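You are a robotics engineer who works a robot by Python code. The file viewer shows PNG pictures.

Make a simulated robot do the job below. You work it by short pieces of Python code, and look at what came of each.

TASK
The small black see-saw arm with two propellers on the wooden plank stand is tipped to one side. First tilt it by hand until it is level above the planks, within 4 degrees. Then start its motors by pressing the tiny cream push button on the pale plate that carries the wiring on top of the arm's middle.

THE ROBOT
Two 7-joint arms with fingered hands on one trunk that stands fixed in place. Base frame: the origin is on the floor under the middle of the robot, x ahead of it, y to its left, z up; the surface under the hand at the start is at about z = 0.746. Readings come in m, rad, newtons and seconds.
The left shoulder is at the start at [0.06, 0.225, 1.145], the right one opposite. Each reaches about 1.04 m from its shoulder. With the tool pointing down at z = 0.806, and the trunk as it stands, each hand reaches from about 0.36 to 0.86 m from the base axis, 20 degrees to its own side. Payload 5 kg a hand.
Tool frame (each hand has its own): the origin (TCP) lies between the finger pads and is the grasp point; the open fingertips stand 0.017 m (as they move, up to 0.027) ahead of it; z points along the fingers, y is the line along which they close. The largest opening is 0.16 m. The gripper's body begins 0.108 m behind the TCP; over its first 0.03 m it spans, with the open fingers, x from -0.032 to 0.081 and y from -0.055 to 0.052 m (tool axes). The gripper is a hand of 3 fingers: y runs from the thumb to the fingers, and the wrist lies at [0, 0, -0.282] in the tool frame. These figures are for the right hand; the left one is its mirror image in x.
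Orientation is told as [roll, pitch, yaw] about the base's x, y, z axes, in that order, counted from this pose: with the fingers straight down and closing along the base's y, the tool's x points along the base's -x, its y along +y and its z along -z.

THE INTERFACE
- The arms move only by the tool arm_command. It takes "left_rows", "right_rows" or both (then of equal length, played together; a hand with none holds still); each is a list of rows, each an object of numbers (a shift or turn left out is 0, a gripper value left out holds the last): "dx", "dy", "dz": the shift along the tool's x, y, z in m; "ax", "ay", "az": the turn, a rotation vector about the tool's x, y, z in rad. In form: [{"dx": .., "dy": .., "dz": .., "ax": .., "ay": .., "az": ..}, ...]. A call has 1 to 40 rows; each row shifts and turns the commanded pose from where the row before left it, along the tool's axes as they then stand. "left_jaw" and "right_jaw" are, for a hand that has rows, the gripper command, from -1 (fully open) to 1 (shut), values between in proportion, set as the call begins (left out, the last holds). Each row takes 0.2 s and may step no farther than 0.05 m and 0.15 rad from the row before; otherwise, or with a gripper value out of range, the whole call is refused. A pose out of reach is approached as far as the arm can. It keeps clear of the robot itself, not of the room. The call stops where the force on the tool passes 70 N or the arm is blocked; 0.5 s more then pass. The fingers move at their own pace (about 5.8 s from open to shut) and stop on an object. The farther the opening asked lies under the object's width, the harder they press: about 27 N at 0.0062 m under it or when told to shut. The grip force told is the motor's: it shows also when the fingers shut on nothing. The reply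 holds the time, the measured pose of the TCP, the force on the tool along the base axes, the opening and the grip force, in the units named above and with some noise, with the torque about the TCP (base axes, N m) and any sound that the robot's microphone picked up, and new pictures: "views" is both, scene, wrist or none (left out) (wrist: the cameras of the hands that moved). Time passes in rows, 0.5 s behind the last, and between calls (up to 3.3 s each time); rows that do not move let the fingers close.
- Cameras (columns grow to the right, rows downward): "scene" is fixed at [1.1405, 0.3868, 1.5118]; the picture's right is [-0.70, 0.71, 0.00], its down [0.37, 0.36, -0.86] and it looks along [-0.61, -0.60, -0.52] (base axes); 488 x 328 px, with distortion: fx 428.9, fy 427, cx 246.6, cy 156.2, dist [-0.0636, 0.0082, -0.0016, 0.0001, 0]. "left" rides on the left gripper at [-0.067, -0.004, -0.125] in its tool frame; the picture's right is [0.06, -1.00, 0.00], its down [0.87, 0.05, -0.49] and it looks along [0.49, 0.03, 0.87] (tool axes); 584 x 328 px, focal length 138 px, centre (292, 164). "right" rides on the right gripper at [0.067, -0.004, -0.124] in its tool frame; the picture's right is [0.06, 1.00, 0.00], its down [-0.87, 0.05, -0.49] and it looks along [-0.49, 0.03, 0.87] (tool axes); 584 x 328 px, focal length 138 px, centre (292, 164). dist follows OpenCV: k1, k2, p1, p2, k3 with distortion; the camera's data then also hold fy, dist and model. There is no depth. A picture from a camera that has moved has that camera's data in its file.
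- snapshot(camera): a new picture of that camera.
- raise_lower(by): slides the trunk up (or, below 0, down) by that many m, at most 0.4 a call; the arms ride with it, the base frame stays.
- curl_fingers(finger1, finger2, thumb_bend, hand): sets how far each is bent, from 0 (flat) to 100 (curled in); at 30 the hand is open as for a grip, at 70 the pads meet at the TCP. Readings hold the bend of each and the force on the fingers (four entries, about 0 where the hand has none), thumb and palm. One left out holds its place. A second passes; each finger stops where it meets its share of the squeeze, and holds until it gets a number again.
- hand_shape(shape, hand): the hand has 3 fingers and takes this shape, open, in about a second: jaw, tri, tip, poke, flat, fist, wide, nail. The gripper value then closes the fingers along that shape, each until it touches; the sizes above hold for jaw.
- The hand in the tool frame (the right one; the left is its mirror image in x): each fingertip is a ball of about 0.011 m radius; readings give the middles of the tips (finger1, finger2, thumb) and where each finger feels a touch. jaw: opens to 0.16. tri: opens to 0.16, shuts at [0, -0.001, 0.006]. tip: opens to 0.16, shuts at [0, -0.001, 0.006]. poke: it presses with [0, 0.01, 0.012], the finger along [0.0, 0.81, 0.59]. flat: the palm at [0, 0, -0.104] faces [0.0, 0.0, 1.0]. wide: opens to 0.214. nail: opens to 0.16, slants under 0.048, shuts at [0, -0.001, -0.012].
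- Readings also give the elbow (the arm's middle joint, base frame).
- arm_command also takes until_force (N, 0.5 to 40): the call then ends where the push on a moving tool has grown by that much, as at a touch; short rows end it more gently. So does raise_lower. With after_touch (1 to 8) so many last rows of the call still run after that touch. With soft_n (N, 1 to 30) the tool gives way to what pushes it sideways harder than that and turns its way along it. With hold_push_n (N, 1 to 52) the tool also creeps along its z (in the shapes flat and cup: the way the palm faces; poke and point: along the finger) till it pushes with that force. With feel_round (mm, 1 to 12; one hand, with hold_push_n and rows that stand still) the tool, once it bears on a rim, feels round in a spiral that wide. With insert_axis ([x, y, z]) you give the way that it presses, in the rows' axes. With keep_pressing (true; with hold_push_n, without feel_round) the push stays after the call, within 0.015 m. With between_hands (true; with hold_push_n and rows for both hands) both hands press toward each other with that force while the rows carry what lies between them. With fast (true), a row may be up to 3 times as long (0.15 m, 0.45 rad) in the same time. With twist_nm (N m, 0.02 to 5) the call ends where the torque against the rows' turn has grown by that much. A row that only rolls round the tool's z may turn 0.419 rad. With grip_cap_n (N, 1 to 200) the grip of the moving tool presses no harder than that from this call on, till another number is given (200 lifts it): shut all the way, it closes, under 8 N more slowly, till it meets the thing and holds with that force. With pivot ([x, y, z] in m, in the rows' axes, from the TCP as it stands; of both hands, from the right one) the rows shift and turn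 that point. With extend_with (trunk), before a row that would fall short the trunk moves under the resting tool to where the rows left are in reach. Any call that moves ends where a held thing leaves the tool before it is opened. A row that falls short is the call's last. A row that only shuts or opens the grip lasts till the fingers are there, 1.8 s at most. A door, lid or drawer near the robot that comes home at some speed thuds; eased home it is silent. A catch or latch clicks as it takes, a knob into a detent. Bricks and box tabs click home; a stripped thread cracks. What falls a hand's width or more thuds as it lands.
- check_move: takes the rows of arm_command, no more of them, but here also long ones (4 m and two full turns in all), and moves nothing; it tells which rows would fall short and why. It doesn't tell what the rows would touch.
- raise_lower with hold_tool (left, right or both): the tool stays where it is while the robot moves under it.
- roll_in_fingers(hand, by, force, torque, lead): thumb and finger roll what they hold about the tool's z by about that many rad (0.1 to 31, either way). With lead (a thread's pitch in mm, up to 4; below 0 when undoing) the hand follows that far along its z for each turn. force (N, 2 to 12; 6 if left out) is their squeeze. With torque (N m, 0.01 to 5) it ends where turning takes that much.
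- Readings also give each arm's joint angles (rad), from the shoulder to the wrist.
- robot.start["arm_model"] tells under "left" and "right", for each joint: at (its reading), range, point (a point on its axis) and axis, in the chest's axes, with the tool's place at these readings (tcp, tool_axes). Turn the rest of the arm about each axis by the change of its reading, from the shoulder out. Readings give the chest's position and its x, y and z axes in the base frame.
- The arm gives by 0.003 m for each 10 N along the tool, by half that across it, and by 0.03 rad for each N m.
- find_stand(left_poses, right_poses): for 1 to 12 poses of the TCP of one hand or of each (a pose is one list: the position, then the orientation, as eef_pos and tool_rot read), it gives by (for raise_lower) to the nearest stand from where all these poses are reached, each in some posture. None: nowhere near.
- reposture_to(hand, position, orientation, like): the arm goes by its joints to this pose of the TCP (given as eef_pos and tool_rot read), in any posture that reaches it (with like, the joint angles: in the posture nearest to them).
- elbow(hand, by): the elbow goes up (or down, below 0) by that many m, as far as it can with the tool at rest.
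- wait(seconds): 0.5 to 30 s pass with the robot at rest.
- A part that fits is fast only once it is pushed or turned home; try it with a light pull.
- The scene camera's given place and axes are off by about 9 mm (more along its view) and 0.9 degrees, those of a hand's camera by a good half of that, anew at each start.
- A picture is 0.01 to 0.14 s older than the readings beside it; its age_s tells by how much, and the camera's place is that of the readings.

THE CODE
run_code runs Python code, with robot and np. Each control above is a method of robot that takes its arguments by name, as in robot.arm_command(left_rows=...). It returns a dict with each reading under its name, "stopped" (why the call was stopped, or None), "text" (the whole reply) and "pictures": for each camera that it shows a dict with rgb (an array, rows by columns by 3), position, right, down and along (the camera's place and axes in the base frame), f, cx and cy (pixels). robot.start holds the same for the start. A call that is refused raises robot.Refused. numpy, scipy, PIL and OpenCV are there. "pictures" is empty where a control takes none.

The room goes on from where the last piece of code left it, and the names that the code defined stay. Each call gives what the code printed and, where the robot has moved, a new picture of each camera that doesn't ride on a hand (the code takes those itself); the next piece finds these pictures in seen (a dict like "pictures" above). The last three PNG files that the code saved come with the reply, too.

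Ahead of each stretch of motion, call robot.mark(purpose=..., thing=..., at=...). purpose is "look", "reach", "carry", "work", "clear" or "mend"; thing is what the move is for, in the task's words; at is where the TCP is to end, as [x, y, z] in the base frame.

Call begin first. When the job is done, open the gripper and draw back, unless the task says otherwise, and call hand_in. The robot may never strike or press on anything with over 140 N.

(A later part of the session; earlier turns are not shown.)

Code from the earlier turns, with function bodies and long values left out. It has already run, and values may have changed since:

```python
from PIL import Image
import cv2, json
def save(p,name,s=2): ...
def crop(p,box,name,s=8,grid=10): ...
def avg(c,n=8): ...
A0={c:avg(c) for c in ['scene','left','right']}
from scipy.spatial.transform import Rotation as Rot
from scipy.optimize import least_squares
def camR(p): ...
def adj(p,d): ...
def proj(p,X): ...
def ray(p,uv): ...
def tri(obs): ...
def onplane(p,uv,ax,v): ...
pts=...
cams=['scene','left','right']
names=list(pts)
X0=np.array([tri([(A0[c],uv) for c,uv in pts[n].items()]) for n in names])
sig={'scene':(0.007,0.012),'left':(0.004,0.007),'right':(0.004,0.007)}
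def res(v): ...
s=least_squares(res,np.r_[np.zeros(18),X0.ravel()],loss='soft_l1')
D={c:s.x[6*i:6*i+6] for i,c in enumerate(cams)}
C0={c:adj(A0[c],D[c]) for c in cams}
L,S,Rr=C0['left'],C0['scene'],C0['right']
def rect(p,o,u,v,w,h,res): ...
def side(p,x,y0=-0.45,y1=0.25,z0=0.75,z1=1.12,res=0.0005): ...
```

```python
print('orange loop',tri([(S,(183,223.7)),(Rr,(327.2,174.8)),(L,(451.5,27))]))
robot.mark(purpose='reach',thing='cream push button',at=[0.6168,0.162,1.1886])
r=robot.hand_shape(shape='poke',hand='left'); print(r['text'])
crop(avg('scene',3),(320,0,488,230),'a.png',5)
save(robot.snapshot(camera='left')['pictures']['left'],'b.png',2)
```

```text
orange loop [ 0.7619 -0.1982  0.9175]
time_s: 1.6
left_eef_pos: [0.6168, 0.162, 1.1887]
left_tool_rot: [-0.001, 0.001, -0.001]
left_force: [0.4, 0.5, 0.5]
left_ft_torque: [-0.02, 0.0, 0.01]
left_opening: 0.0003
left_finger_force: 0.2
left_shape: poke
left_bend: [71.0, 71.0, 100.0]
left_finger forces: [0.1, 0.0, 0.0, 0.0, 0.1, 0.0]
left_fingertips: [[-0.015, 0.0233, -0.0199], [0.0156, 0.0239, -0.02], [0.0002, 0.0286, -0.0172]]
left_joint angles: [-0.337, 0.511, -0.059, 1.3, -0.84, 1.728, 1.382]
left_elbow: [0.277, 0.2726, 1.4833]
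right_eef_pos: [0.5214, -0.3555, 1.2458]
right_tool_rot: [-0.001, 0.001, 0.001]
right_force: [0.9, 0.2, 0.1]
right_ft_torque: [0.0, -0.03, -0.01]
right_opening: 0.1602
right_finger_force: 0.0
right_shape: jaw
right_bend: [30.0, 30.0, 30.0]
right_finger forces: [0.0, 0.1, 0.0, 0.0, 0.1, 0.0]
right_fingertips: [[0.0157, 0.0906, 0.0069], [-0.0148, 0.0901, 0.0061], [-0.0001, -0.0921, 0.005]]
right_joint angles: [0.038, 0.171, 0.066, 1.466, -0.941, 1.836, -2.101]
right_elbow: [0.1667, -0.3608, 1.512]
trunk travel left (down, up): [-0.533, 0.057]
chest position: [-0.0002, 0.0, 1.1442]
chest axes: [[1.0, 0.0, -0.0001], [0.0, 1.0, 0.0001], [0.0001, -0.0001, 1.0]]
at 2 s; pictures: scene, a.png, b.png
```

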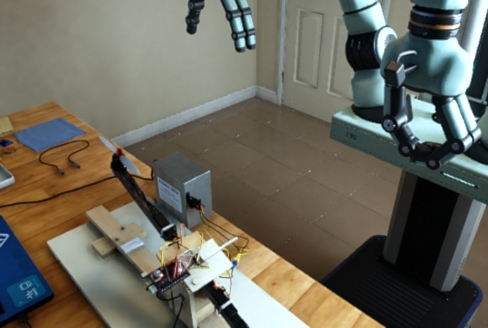

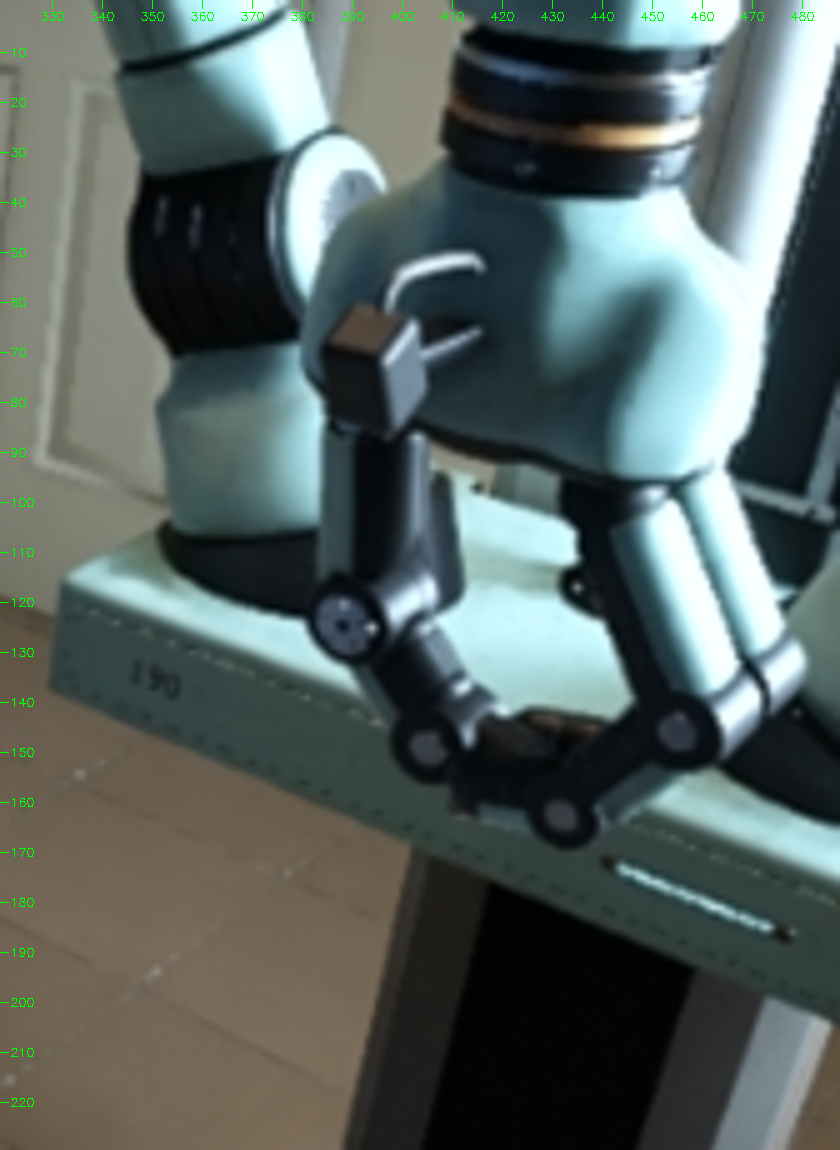

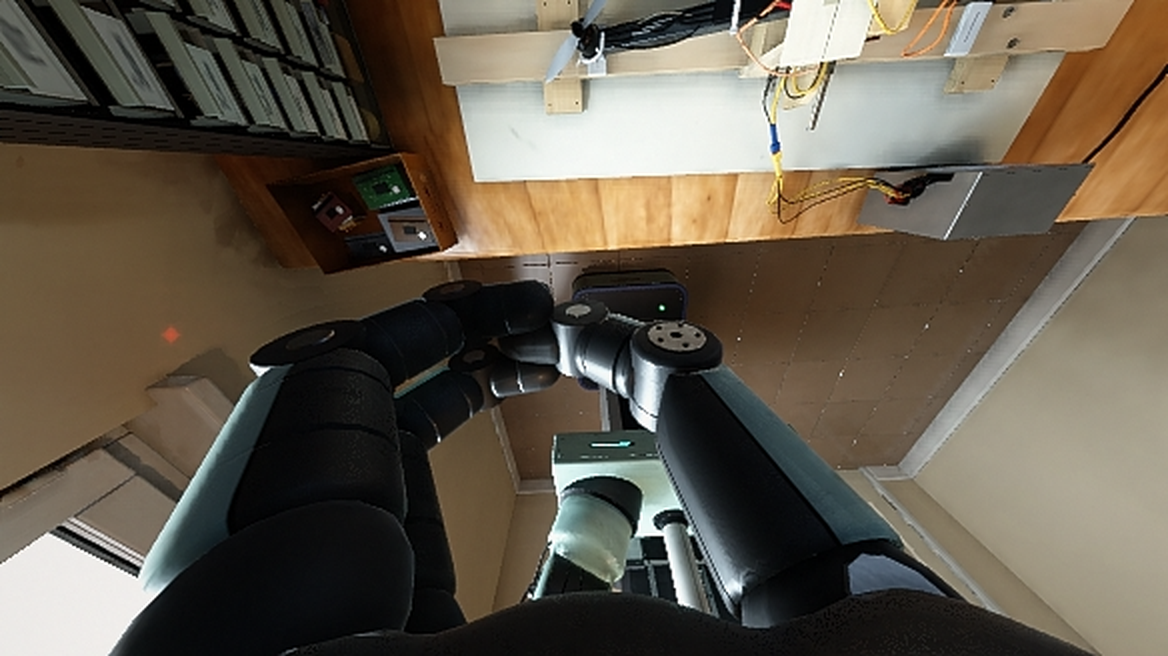

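```python
r=robot.wait(seconds=0.5); print(r['text'])
crop(avg('scene',3),(320,0,488,230),'a.png',5)
save(robot.snapshot(camera='left')['pictures']['left'],'b.png',2)
```

```text
time_s: 2.1
left_eef_pos: [0.6168, 0.162, 1.1886]
left_tool_rot: [-0.001, 0.001, -0.001]
left_force: [0.0, -0.5, -0.2]
left_mean force: [0.01, 0.12, 0.24]
left_ft_torque: [0.03, 0.02, 0.0]
left_opening: 0.0003
left_finger_force: 0.0
left_shape: poke
left_bend: [71.0, 71.0, 100.0]
left_finger forces: [0.0, 0.0, 0.0, 0.0, 0.0, 0.0]
left_fingertips: [[-0.0145, 0.0239, -0.0242], [0.0152, 0.0253, -0.024], [-0.0001, 0.029, -0.0221]]
left_joint angles: [-0.337, 0.511, -0.059, 1.302, -0.84, 1.728, 1.382]
left_elbow: [0.277, 0.2726, 1.4833]
right_eef_pos: [0.5214, -0.3555, 1.2458]
right_tool_rot: [-0.001, 0.001, 0.001]
right_force: [0.5, 0.1, 0.0]
right_mean force: [0.03, 0.32, -0.13]
right_ft_torque: [0.01, 0.03, -0.01]
right_opening: 0.1602
right_finger_force: 0.0
right_shape: jaw
right_bend: [30.0, 30.0, 30.0]
right_finger forces: [0.0, 0.1, 0.0, 0.1, 0.0, 0.0]
right_fingertips: [[0.0157, 0.0906, 0.0069], [-0.0148, 0.0901, 0.0061], [-0.0001, -0.0921, 0.005]]
right_joint angles: [0.038, 0.171, 0.066, 1.466, -0.941, 1.836, -2.101]
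right_elbow: [0.1667, -0.3608, 1.512]
trunk travel left (down, up): [-0.533, 0.057]
chest position: [-0.0002, 0.0, 1.1442]
chest axes: [[1.0, 0.0, -0.0001], [0.0, 1.0, 0.0001], [0.0001, -0.0001, 1.0]]
at 2 s; pictures: scene, a.png, b.png
```

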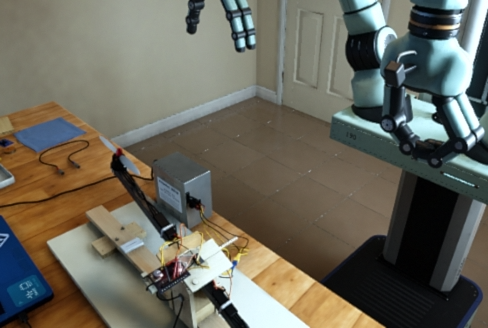

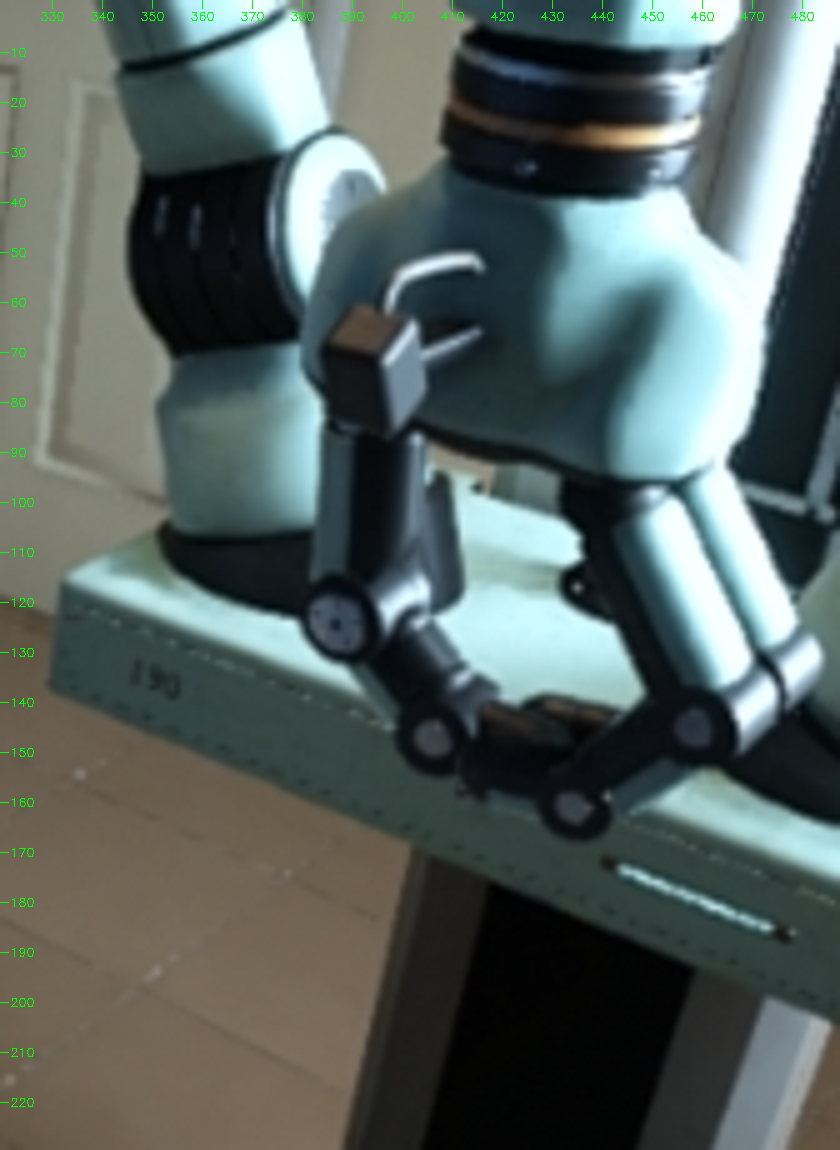

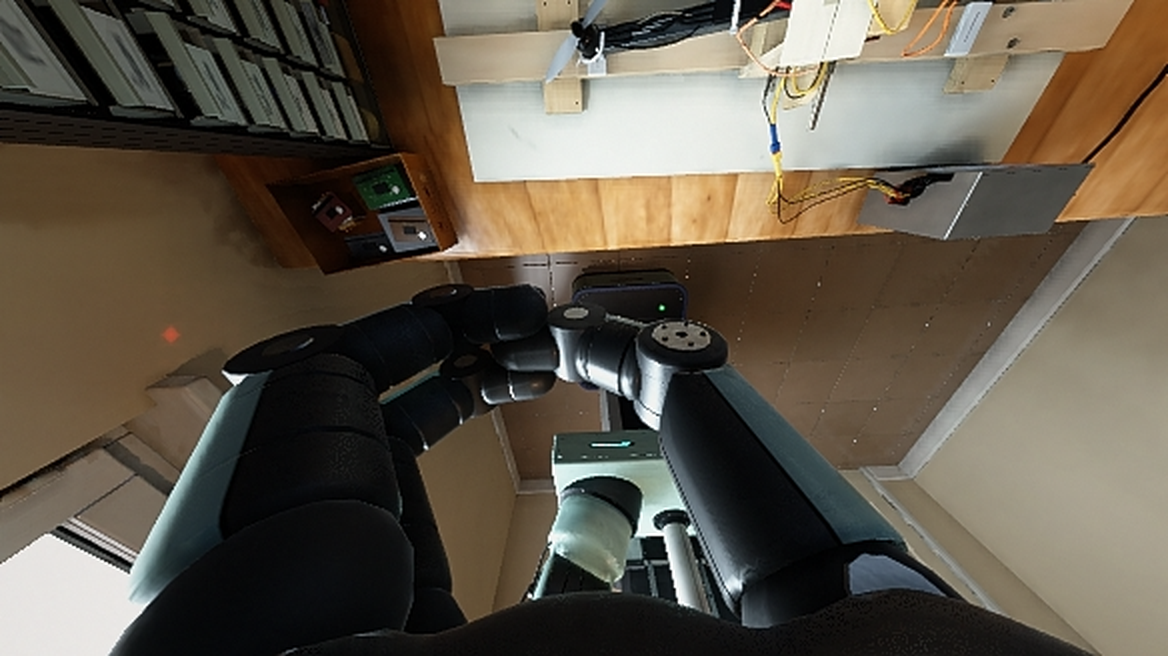

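```python
R0=np.diag([-1.,1,-1])
def RM(rpy): return Rot.from_euler('xyz',rpy).as_matrix()@R0
def RPY(R): return Rot.from_matrix(R@R0.T).as_euler('xyz')
def pose(r,h): return np.array(r[h+'_eef_pos']),RM(r[h+'_tool_rot'])
def mkrows(p,R,poses):
    rows=[]
    for q,Q in poses:
        d=R.T@(q-p); a=Rot.from_matrix(R.T@Q).as_rotvec()
        rows.append(dict(zip(['dx','dy','dz','ax','ay','az'],map(float,[*d,*a])))); p,R=q,Q
    return rows
def path(p,R,q,Q,n,ctrl=None,ease=True):
    q=np.array(q,float); c=(p+q)/2 if ctrl is None else np.array(ctrl,float); a=Rot.from_matrix(R.T@Q).as_rotvec(); out=[]
    for i in range(1,n+1):
        t=i/n
        if ease: t=0.3*t+0.7*(3*t*t-2*t**3)
        out.append(((1-t)**2*p+2*t*(1-t)*c+t*t*q,R@Rot.from_rotvec(a*t).as_matrix()))
    return out
p,R=pose(r,'right')
ps=path(p,R,[0.805,-0.168,1.06],RM([0,0,0]),22,ctrl=[0.76,-0.17,1.22])
rowsR=mkrows(p,R,ps)
print(robot.check_move(right_rows=rowsR)['text'])
print(robot.check_move(right_rows=mkrows(p,R,ps+path(*ps[-1],[0.812,-0.195,0.955],RM([0.2,0,0]),8)))['text'])
print(RM([0.2,0,0])[:,2])
pl,Rl=pose(r,'left')
for rpy in ([0,0,0],[0.15,0,0],[0.15,-0.25,0],[0,0,0.8],[0,0,1.57]):
    print(rpy,robot.check_move(left_rows=mkrows(pl,Rl,path(pl,Rl,[0.845,-0.03,0.975],RM(rpy),20,ctrl=[0.82,0,1.18])))['text'])
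```

```text
right hand would fall short: row 16, 18 (row 16: the arm is stretched; short by 0.018 m and 0.0 rad; no clear posture reaches the last pose from here; it does with the tool turned by [0.0, -0.262, 0.0] rad about the base axes; with extend_with the robot looks for a place from which the rows are in reach)
right fingertips at the last pose, as now bent (base frame): [[0.791, -0.079, 1.053], [0.821, -0.079, 1.053], [0.806, -0.261, 1.055]]
right hand would fall short: row 16, 18 (row 16: the arm is stretched; short by 0.018 m and 0.0 rad; another posture of the arm reaches the last pose; with extend_with the robot looks for a place from which the rows are in reach)
right fingertips at the last pose, as now bent (base frame): [[0.798, -0.106, 0.966], [0.828, -0.106, 0.966], [0.813, -0.285, 0.932]]
[ 0.      0.1987 -0.9801]
[0, 0, 0] left hand would fall short: row 9, 10, 11, 12, 13, 14, 16 (row 9: the arm is stretched; short by 0.026 m and 0.0 rad; no clear posture reaches the last pose from here; it does with the tool turned by [0.0, -0.524, 0.0] rad about the base axes; with extend_with the robot looks for a place from which the rows are in reach)
left fingertips at the last pose, as now bent (base frame): [[0.861, -0.005, 1.0], [0.831, -0.005, 1.0], [0.846, -0.001, 0.998]]
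[0.15, 0, 0] left hand would fall short: row 8, 9, 10, 11, 12, 13, 14, 15, 17 (row 8: the arm is stretched; short by 0.005 m and 0.0 rad; no clear posture reaches the last pose from here; with extend_with the robot looks for a place from which the rows are in reach)
left fingertips at the last pose, as now bent (base frame): [[0.861, -0.009, 1.003], [0.831, -0.009, 1.003], [0.846, -0.005, 1.001]]
[0.15, -0.25, 0] left hand would fall short: row 11, 12, 14 (row 11: the arm is stretched; short by 0.024 m and 0.017 rad; no clear posture reaches the last pose from here; it does with the tool turned by [0.017, -0.524, -0.07] rad about the base axes; with extend_with the robot looks for a place from which the rows are in reach)
left fingertips at the last pose, as now bent (base frame): [[0.854, -0.009, 1.006], [0.824, -0.009, 0.999], [0.839, -0.005, 1.001]]
[0, 0, 0.8] left hand would fall short: row 9, 10, 11, 12, 13, 15 (row 9: the arm is stretched; short by 0.026 m and 0.052 rad; no clear posture reaches the last pose from here; it does with the tool turned by [0.0, -0.524, 0.0] rad about the base axes; with extend_with the robot looks for a place from which the rows are in reach)
left fingertips at the last pose, as now bent (base frame): [[0.838, -0.002, 1.0], [0.817, -0.024, 1.0], [0.825, -0.01, 0.998]]
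[0, 0, 1.57] left hand would fall short: row 9, 10, 11, 12, 14 (row 9: the arm is stretched; short by 0.026 m and 0.105 rad; no clear posture reaches the last pose from here; it does with the tool turned by [0.0, -0.524, 0.0] rad about the base axes; with extend_with the robot looks for a place from which the rows are in reach)
left fingertips at the last pose, as now bent (base frame): [[0.821, -0.015, 0.999], [0.821, -0.045, 0.999], [0.817, -0.03, 0.997]]
at 2 s; pictures: scene
```

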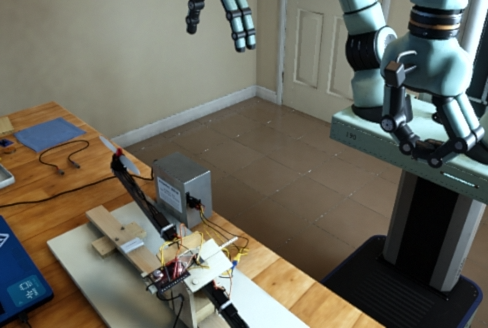

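```python
def E(ax,a): return Rot.from_euler(ax,a).as_matrix()
QR=E('x',0.15)@E('y',-0.40)@E('z',-0.6)@R0
thR=np.array([0,-0.012,0.005])
p,R=pose(r,'right')
hov=np.array([0.803,-0.175,1.045])-QR@thR
psR=path(p,R,hov,QR,24,ctrl=[0.72,-0.18,1.19])
print(RPY(QR),robot.check_move(right_rows=mkrows(p,R,psR))['text'])
print(robot.check_move(right_rows=mkrows(p,R,psR+path(*psR[-1],np.array([0.812,-0.205,0.95])-QR@thR,QR,8)))['text'])
print([QR@(np.array(t)-thR) for t in ([0.015,0.011,0.006],[-0.015,0.011,0.006],[0,-0.057,-0.06],[0.035,0.06,-0.06],[0.081,0,-0.124],[0,0,-0.282])])
for lean in (0.5,0.56,0.62,0.7):
    QL=E('z',-0.35)@E('y',-lean)@E('z',-0.25)@R0
    thL=np.array([0,-0.04,0.015])
    a=path(pl,Rl,np.array([0.842,-0.067,1.0])-QL@thL,QL,16,ctrl=[0.78,0.02,1.13])
    a+=path(*a[-1],np.array([0.847,-0.067,0.96])-QL@thL,QL,4)
    print(lean,robot.check_move(left_rows=mkrows(pl,Rl,a))['text'])
```

```text
[ 0.358  -0.2356 -0.6733] every row is in reach
right fingertips at the last pose, as now bent (base frame): [[0.847, -0.087, 1.075], [0.869, -0.105, 1.082], [0.762, -0.239, 1.018]]
every row is in reach
right fingertips at the last pose, as now bent (base frame): [[0.856, -0.117, 0.98], [0.878, -0.135, 0.987], [0.771, -0.269, 0.923]]
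[array([0.0009, 0.0272, 0.0034]), array([0.0238, 0.0091, 0.0104]), array([-0.0487, -0.0442,  0.0439]), array([-0.0145,  0.0687,  0.0756]), array([-0.1056,  0.0408,  0.1027]), array([-0.1055, -0.0301,  0.2655])]
0.5 every row is in reach
left fingertips at the last pose, as now bent (base frame): [[0.875, -0.014, 1.01], [0.854, 0.002, 0.996], [0.868, -0.003, 1.001]]
0.56 every row is in reach
left fingertips at the last pose, as now bent (base frame): [[0.873, -0.013, 1.01], [0.852, 0.002, 0.994], [0.866, -0.002, 1.001]]
0.62 every row is in reach
left fingertips at the last pose, as now bent (base frame): [[0.87, -0.012, 1.01], [0.85, 0.003, 0.993], [0.863, -0.002, 1.001]]
0.7 every row is in reach
left fingertips at the last pose, as now bent (base frame): [[0.867, -0.011, 1.01], [0.848, 0.004, 0.992], [0.861, -0.001, 1.0]]
at 2 s; pictures: scene
```

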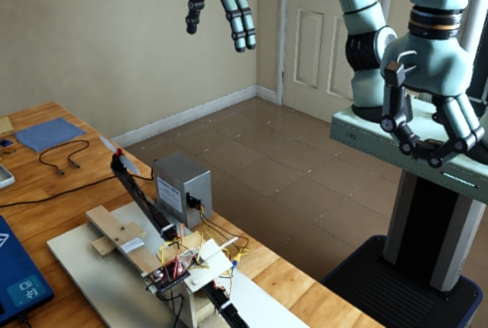

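```python
robot.mark(purpose='reach',thing='black see-saw arm',at=hov.tolist())
psR=path(p,R,hov,QR,27,ctrl=[0.72,-0.18,1.19])
r=robot.arm_command(right_rows=mkrows(p,R,psR),right_jaw=1,grip_cap_n=10)
cmdR=psR[-1]
print(r['text'])
A1={c:avg(c) for c in ['scene','right','left']}
crop(A1['scene'],(60,60,300,328),'a.png',4)
crop(A1['right'],(0,0,584,328),'b.png',3,grid=20)
```

```text
time_s: 8.0
left_eef_pos: [0.6169, 0.162, 1.1885]
left_tool_rot: [-0.001, 0.001, -0.001]
left_force: [0.7, 0.5, -0.2]
left_ft_torque: [-0.01, 0.02, 0.03]
left_opening: 0.0003
left_finger_force: 0.0
left_shape: poke
left_bend: [70.0, 70.0, 100.0]
left_finger forces: [0.0, 0.0, 0.0, 0.0, 0.0, 0.0]
left_fingertips: [[-0.0153, 0.0259, -0.0253], [0.0155, 0.026, -0.0249], [-0.001, 0.0301, -0.0226]]
left_joint angles: [-0.337, 0.511, -0.059, 1.3, -0.838, 1.726, 1.382]
left_elbow: [0.277, 0.2726, 1.4833]
right_eef_pos: [0.8072, -0.1671, 1.0542]
right_tool_rot: [0.357, -0.237, -0.677]
right_force: [0.6, 0.3, -0.1]
right_ft_torque: [-0.01, 0.0, -0.02]
right_opening: 0.0
right_finger_force: 4.1
right_shape: jaw
right_bend: [70.0, 70.0, 70.0]
right_finger forces: [0.0, 0.0, 0.0, 0.0, 0.0, 0.0]
right_fingertips: [[0.0154, 0.0093, 0.006], [-0.0145, 0.009, 0.0057], [-0.0002, -0.0108, 0.0051]]
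right_joint angles: [-0.077, 0.766, 0.075, 1.241, -0.648, 0.922, -0.897]
right_elbow: [0.365, -0.2913, 1.4016]
right joints allow a turn about the tool's z of: [5.061, -2.269]
trunk travel left (down, up): [-0.533, 0.057]
chest position: [-0.0002, 0.0001, 1.1442]
chest axes: [[1.0, 0.0, 0.0], [0.0, 1.0, 0.0], [0.0, 0.0, 1.0]]
at 8 s; pictures: scene, a.png, b.png
```

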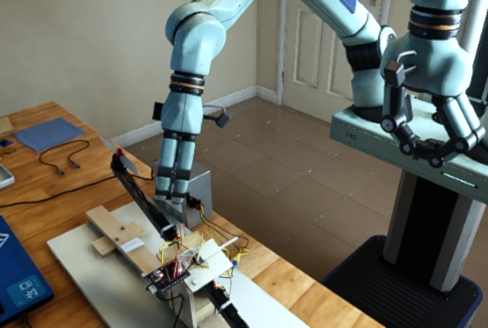

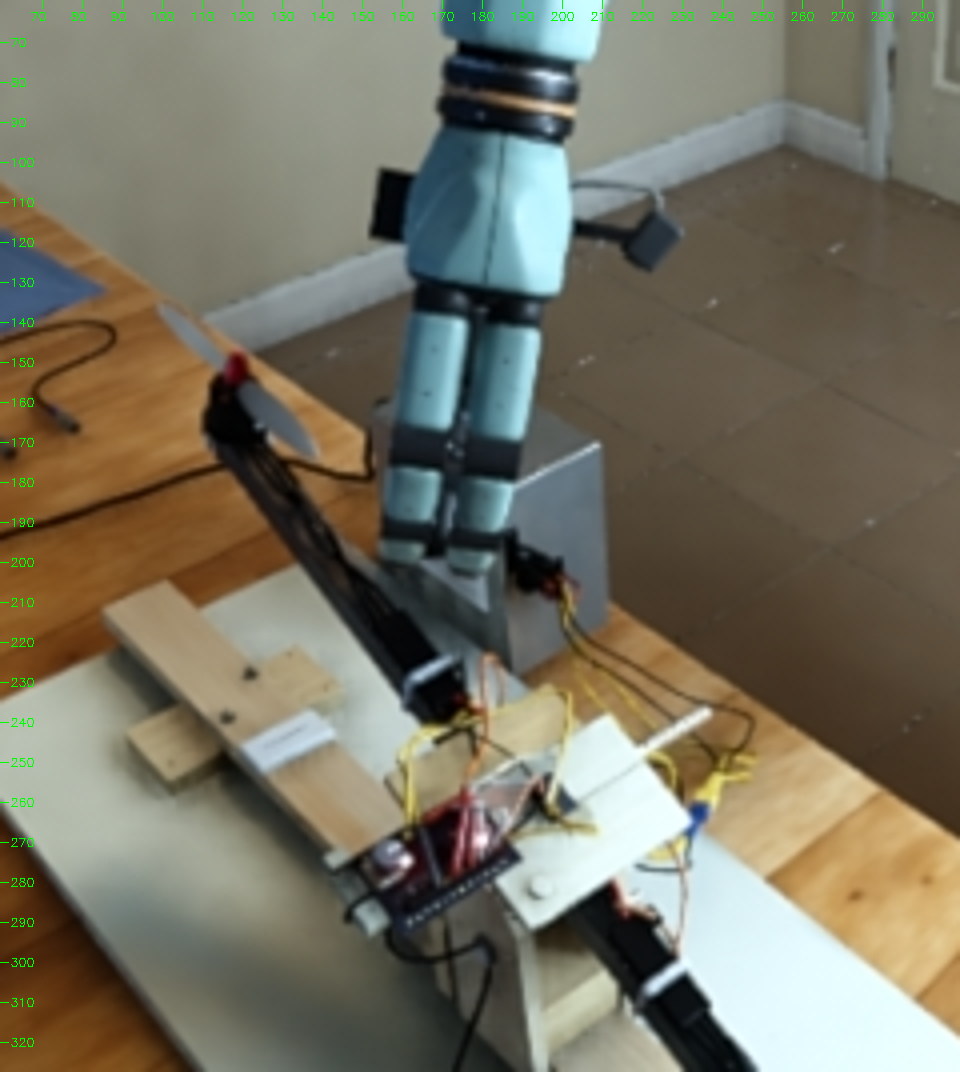

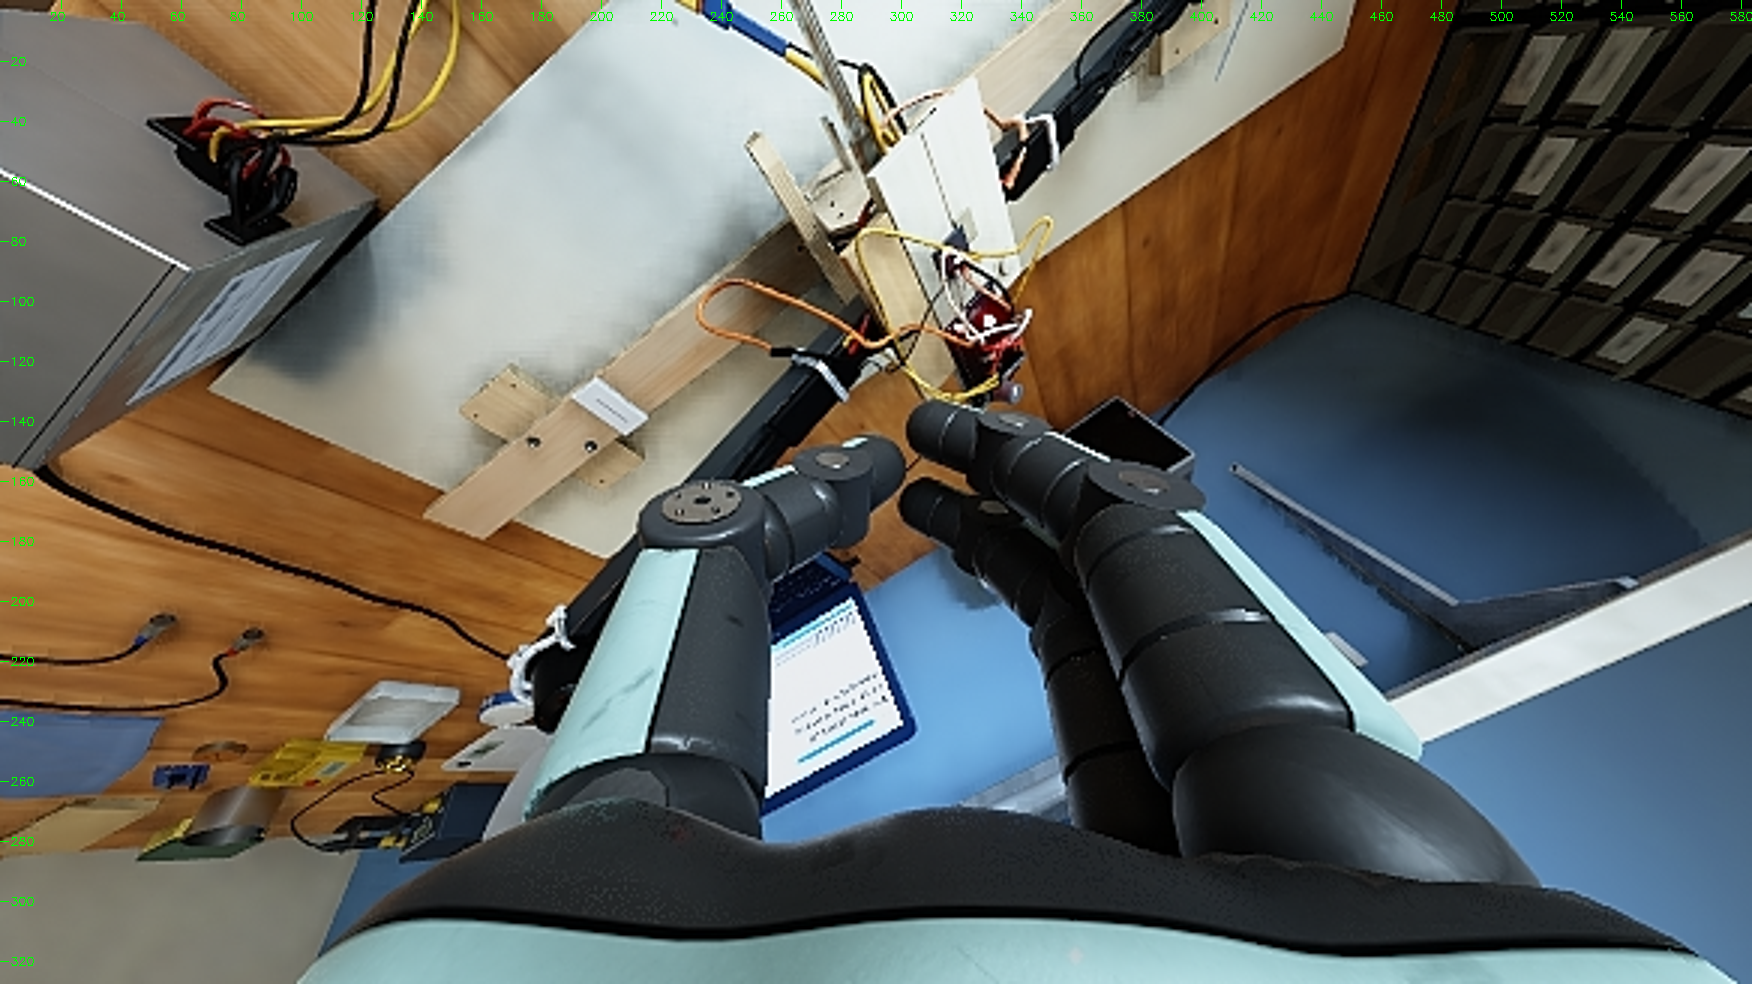

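```python
r1=r
crop(A1['right'],(220,0,380,180),'a.png',8)
crop(A1['right'],(120,100,240,250),'b.png',8)
crop(A1['scene'],(135,185,255,328),'c.png',9)
```

```text
at 8 s; pictures: a.png, b.png, c.png
```

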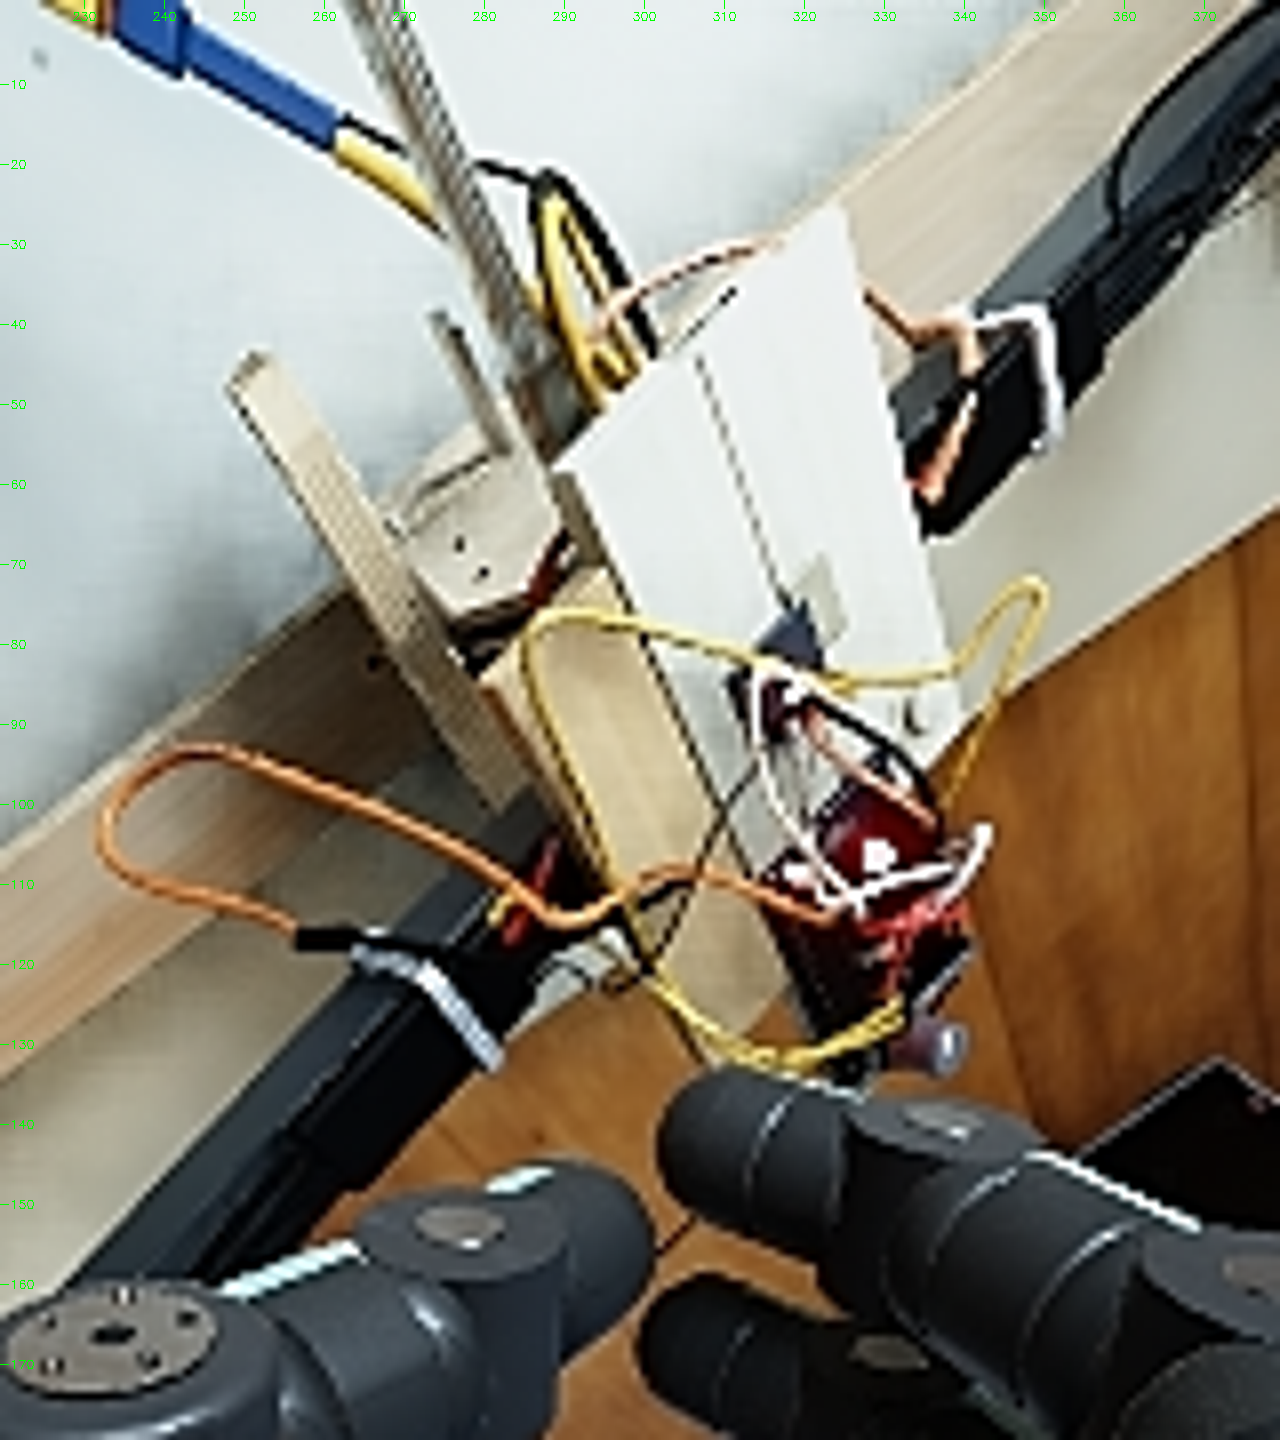

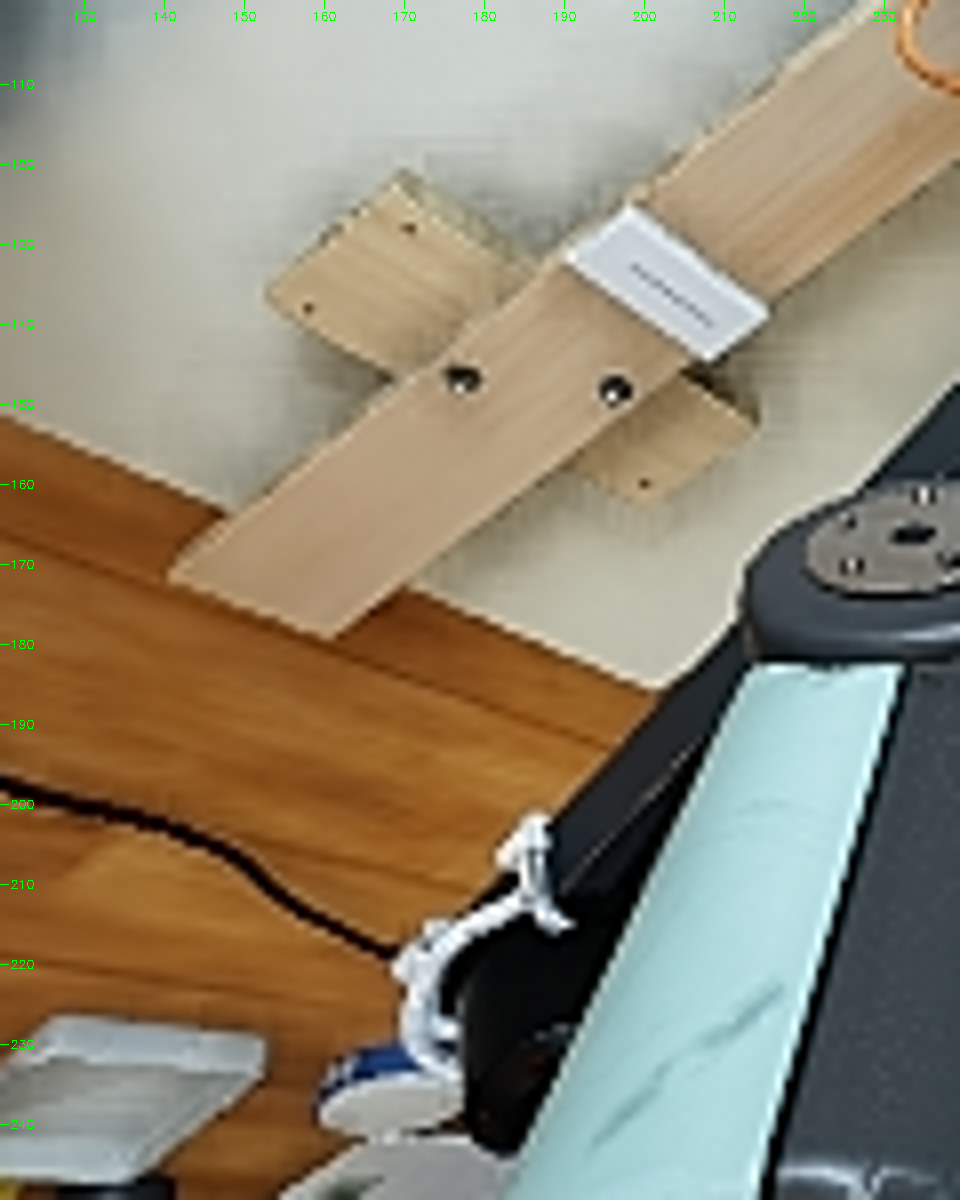

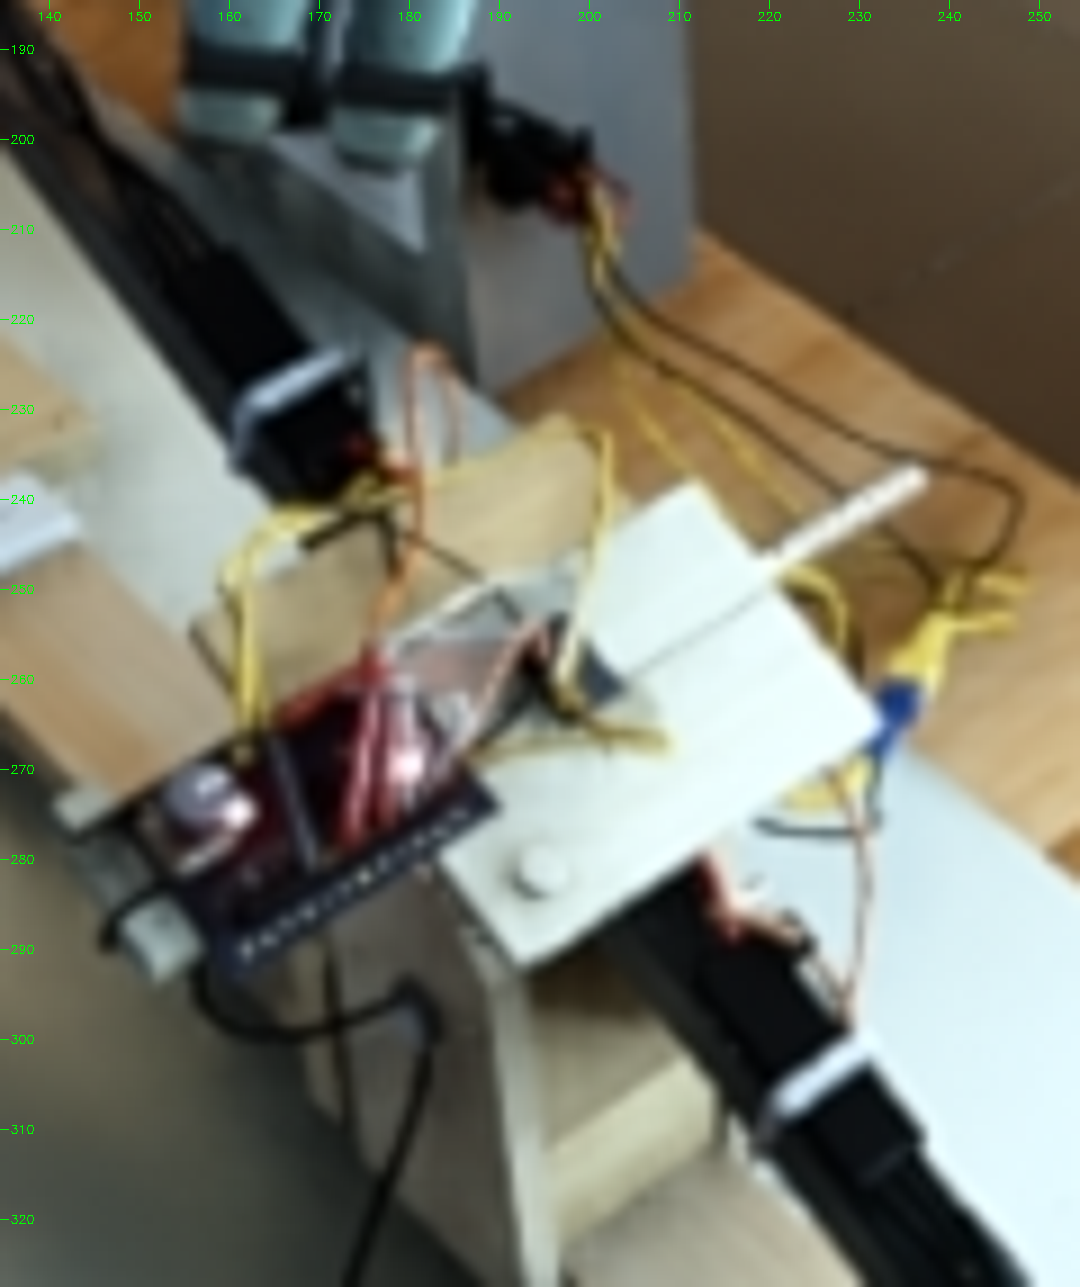

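```python
V={'scene':(A0['scene'],'scene'),'left':(A0['left'],'left'),'right':(A0['right'],'right'),'r1':(A1['right'],'right')}
fa=lambda X,Y:(220+X/8,Y/8); fb=lambda X,Y:(120+X/8,100+Y/8); fc=lambda X,Y:(135+X/9,185+Y/9)
del pts['psu-+']['right']; del pts['hole2']; del pts['blue']
pts['screwA']['r1']=fb(463,379); pts['screwB']['r1']=fb(616,389)
pts['plank--']['r1']=fb(167,578); pts['plank+-']['r1']=fb(328,638)
pts['hole1']['r1']=fb(308,308)
pts['hole2']=dict(left=(481.5,41.5),right=(283.6,157.4),r1=fb(410,229))
pts['hole3']=dict(scene=(80+137/6,120+783/6),r1=fb(645,483))
pts['psu++']['r1']=(190/3,269/3); pts['psu+-']['r1']=(33/3,470/3)
pts['plate-+']['r1']=fa(838,200); pts['plate--']['r1']=fa(566,462)
pts['plate++']=dict(scene=fc(524,967),r1=fa(966,727))
pts['tieR']=dict(scene=fc(292,385),r1=fa(462,1015))
pts['tieRfar']=dict(scene=fc(243,411),r1=fa(499,1063))
pts['tieRnear']=dict(scene=fc(338,358),r1=fa(424,972))
pts['tieL']=dict(scene=fc(820,1078),r1=fa(1046,372))
pts['tieLnear']=dict(scene=fc(866,1048),r1=fa(1035,314))
pts['button']=dict(scene=fc(543,869),r1=fa(921,710))
pts['pot']=dict(scene=fc(196,790),r1=fa(948,1046))
pts['led']=dict(scene=fc(406,762),r1=fa(877,855))
pts['seam']=dict(scene=fc(776,583),r1=fa(696,352),left=(200+838/4,126/4))
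pts['yellowtip']=dict(scene=fc(668,742),r1=fa(1035,580))
pts['lab1']=dict(scene=(80+343/6,120+704/6),r1=fb(564,258))
pts['lab2']=dict(scene=(80+384/6,120+738/6),r1=fb(631,205))
known=[]
pR,RRm=pose(r1,'right')
tips=[pR+RRm@np.array(t) for t in r1['right_fingertips']]
for t,uv in zip(tips,[(311.5,142.7),(308.3,167.5),(291,154)]): known.append(('r1',t,uv,1.0)); print(proj(A1['right'],t),uv)
for t,uv in zip(tips,[(177.3,198),(160,195)]): known.append(('scene',t,uv,1.5)); print(proj(S,t),uv)
def BA(pts,V,known):
    names=list(pts)
    X0=np.array([tri([(V[c][0],uv) for c,uv in pts[n].items()]) for n in names])
    def res(v):
        r=[];Dd={}
        for i,c in enumerate(cams):
            d=v[6*i:6*i+6]; Dd[c]=d; r+=list(d[:3]/sig[c][0])+list(d[3:]/sig[c][1])
        C={k:adj(p,Dd[c]) for k,(p,c) in V.items()}
        for n,x in zip(names,v[18:].reshape(-1,3)):
            for c,uv in pts[n].items(): r+=list((proj(C[c],x)-uv)/0.5)
        for c,x,uv,sg in known: r+=list((proj(C[c],x)-uv)/sg)
        return np.array(r)
    s=least_squares(res,np.r_[np.zeros(18),X0.ravel()],loss='soft_l1',f_scale=2)
    D={c:s.x[6*i:6*i+6] for i,c in enumerate(cams)}; C={k:adj(p,D[c]) for k,(p,c) in V.items()}
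    X=dict(zip(names,s.x[18:].reshape(-1,3)))
    print(D)
    for n in names: print(n,X[n],[ (proj(C[c],X[n])-uv).round(1).tolist() for c,uv in pts[n].items()])
    for c,x,uv,sg in known: print(c,proj(C[c],x)-uv)
    return D,C,X
D,C,X=BA(pts,V,known)
for n,k in zip('ab',('scene','r1')): Image.fromarray(side(C[k],X['tieR'][0]+(0.01 if k=='scene' else -0.01))).save(n+'.png')
```

```text
[301.2333 143.606 ] (311.5, 142.7)
[298.3595 169.3199] (308.3, 167.5)
[280.5918 156.9084] (291, 154)
[175.244  198.3034] (177.3, 198)
[158.4518 195.776 ] (160, 195)
{'scene': array([-0.0089, -0.0007,  0.002 , -0.0015, -0.019 , -0.0149]), 'left': array([-0.0009,  0.0025,  0.0045,  0.0017, -0.0034, -0.0021]), 'right': array([-0.0096,  0.0021, -0.0046, -0.0008, -0.0078, -0.0026])}
screwA [ 0.7964 -0.4259  0.7974] [[0.2, 0.2], [0.0, 0.0], [-0.0, 0.2], [-0.1, 0.2]]
screwB [ 0.8278 -0.3995  0.7967] [[0.2, 0.4], [0.5, 0.4], [-0.2, -0.0], [0.3, -0.0]]
psu++ [ 0.6481 -0.3519  0.9012] [[0.3, 0.0], [0.1, 0.6], [-0.1, 0.1], [0.1, 0.1]]
psu-+ [ 0.5644 -0.3534  0.9008] [[0.1, 0.1], [0.1, 0.1]]
psu+- [ 0.6504 -0.4919  0.8985] [[-0.5, 0.4], [0.0, -0.2], [0.4, -0.1], [-0.2, -0.1]]
psu-- [ 0.5681 -0.4887  0.9043] [[-0.1, -0.5], [-0.2, -0.2]]
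plank-- [ 0.786  -0.5528  0.7958] [[0.4, -0.1], [-0.2, -0.7], [-0.3, -0.2], [-0.1, 0.1]]
plank+- [ 0.8329 -0.5553  0.7945] [[0.0, 0.0], [0.0, -0.1], [-0.0, 0.1]]
red [ 0.8142 -0.3249  1.0821] [[-0.2, -0.1], [0.2, -0.3]]
plate-+ [ 0.7629 -0.0495  0.9234] [[0.1, -0.0], [0.1, 0.2], [0.1, -0.6], [0.2, 0.3]]
plate-- [ 0.7595 -0.112   0.949 ] [[-0.2, -0.2], [-0.3, 0.3], [0.1, 0.6], [-0.0, 0.2]]
plate++ [ 0.858  -0.0502  0.924 ] [[-0.9, -0.1], [0.1, -0.7]]
zip [ 0.7062 -0.0991  0.9252] [[-0.6, -0.6], [-0.9, -0.1]]
hole1 [ 0.7595 -0.441   0.7827] [[-0.0, -0.0], [-0.0, 0.3], [0.2, 0.2]]
prop1 [ 0.8222 -0.3917  1.0877] [[0.1, 0.1], [-0.1, 0.1]]
prop2 [ 0.8065 -0.2738  1.0406] [[0.0, 0.0], [-0.0, 0.0]]
tieR [ 0.8153 -0.1762  0.9672] [[0.3, 0.1], [-0.1, 0.2]]
hole2 [ 0.7604 -0.3975  0.7834] [[-0.1, -0.2], [-0.1, 0.2], [-0.2, -0.2]]
hole3 [ 0.8576 -0.4327  0.7594] [[-0.8, -0.7], [0.2, -7.2]]
tieRfar [ 0.8282 -0.1762  0.9679] [[0.1, 0.1], [-0.0, 0.1]]
tieRnear [ 0.8032 -0.1766  0.9676] [[0.2, 0.1], [-0.0, 0.1]]
tieL [ 0.8185 -0.0049  0.8978] [[0.9, -0.0], [-0.1, 0.5]]
tieLnear [ 0.8075 -0.005   0.8975] [[0.3, -0.0], [-0.0, 0.2]]
button [ 0.8433 -0.0619  0.931 ] [[-0.8, -0.1], [0.1, -0.6]]
pot [ 0.8967 -0.0928  0.9679] [[0.1, 0.1], [-0.0, 0.1]]
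led [ 0.8544 -0.0872  0.9494] [[-0.1, -0.0], [0.0, -0.1]]
seam [ 0.7618 -0.0835  0.9368] [[-0.2, 0.7], [-0.1, -0.8], [0.9, -0.4]]
yellowtip [ 0.8188 -0.0484  0.9585] [[0.2, 0.0], [-0.0, 0.1]]
lab1 [ 0.7886 -0.3683  0.7999] [[0.3, 0.2], [-0.1, 0.4]]
lab2 [ 0.7884 -0.3391  0.8014] [[0.1, 0.0], [-0.0, 0.1]]
r1 [-0.0939 -0.5741]
r1 [-0.5858 -0.2673]
r1 [-0.0289  1.0487]
scene [ 0.4999 -0.5429]
scene [ 1.1318 -0.0722]
at 8 s; pictures: a.png, b.png
```

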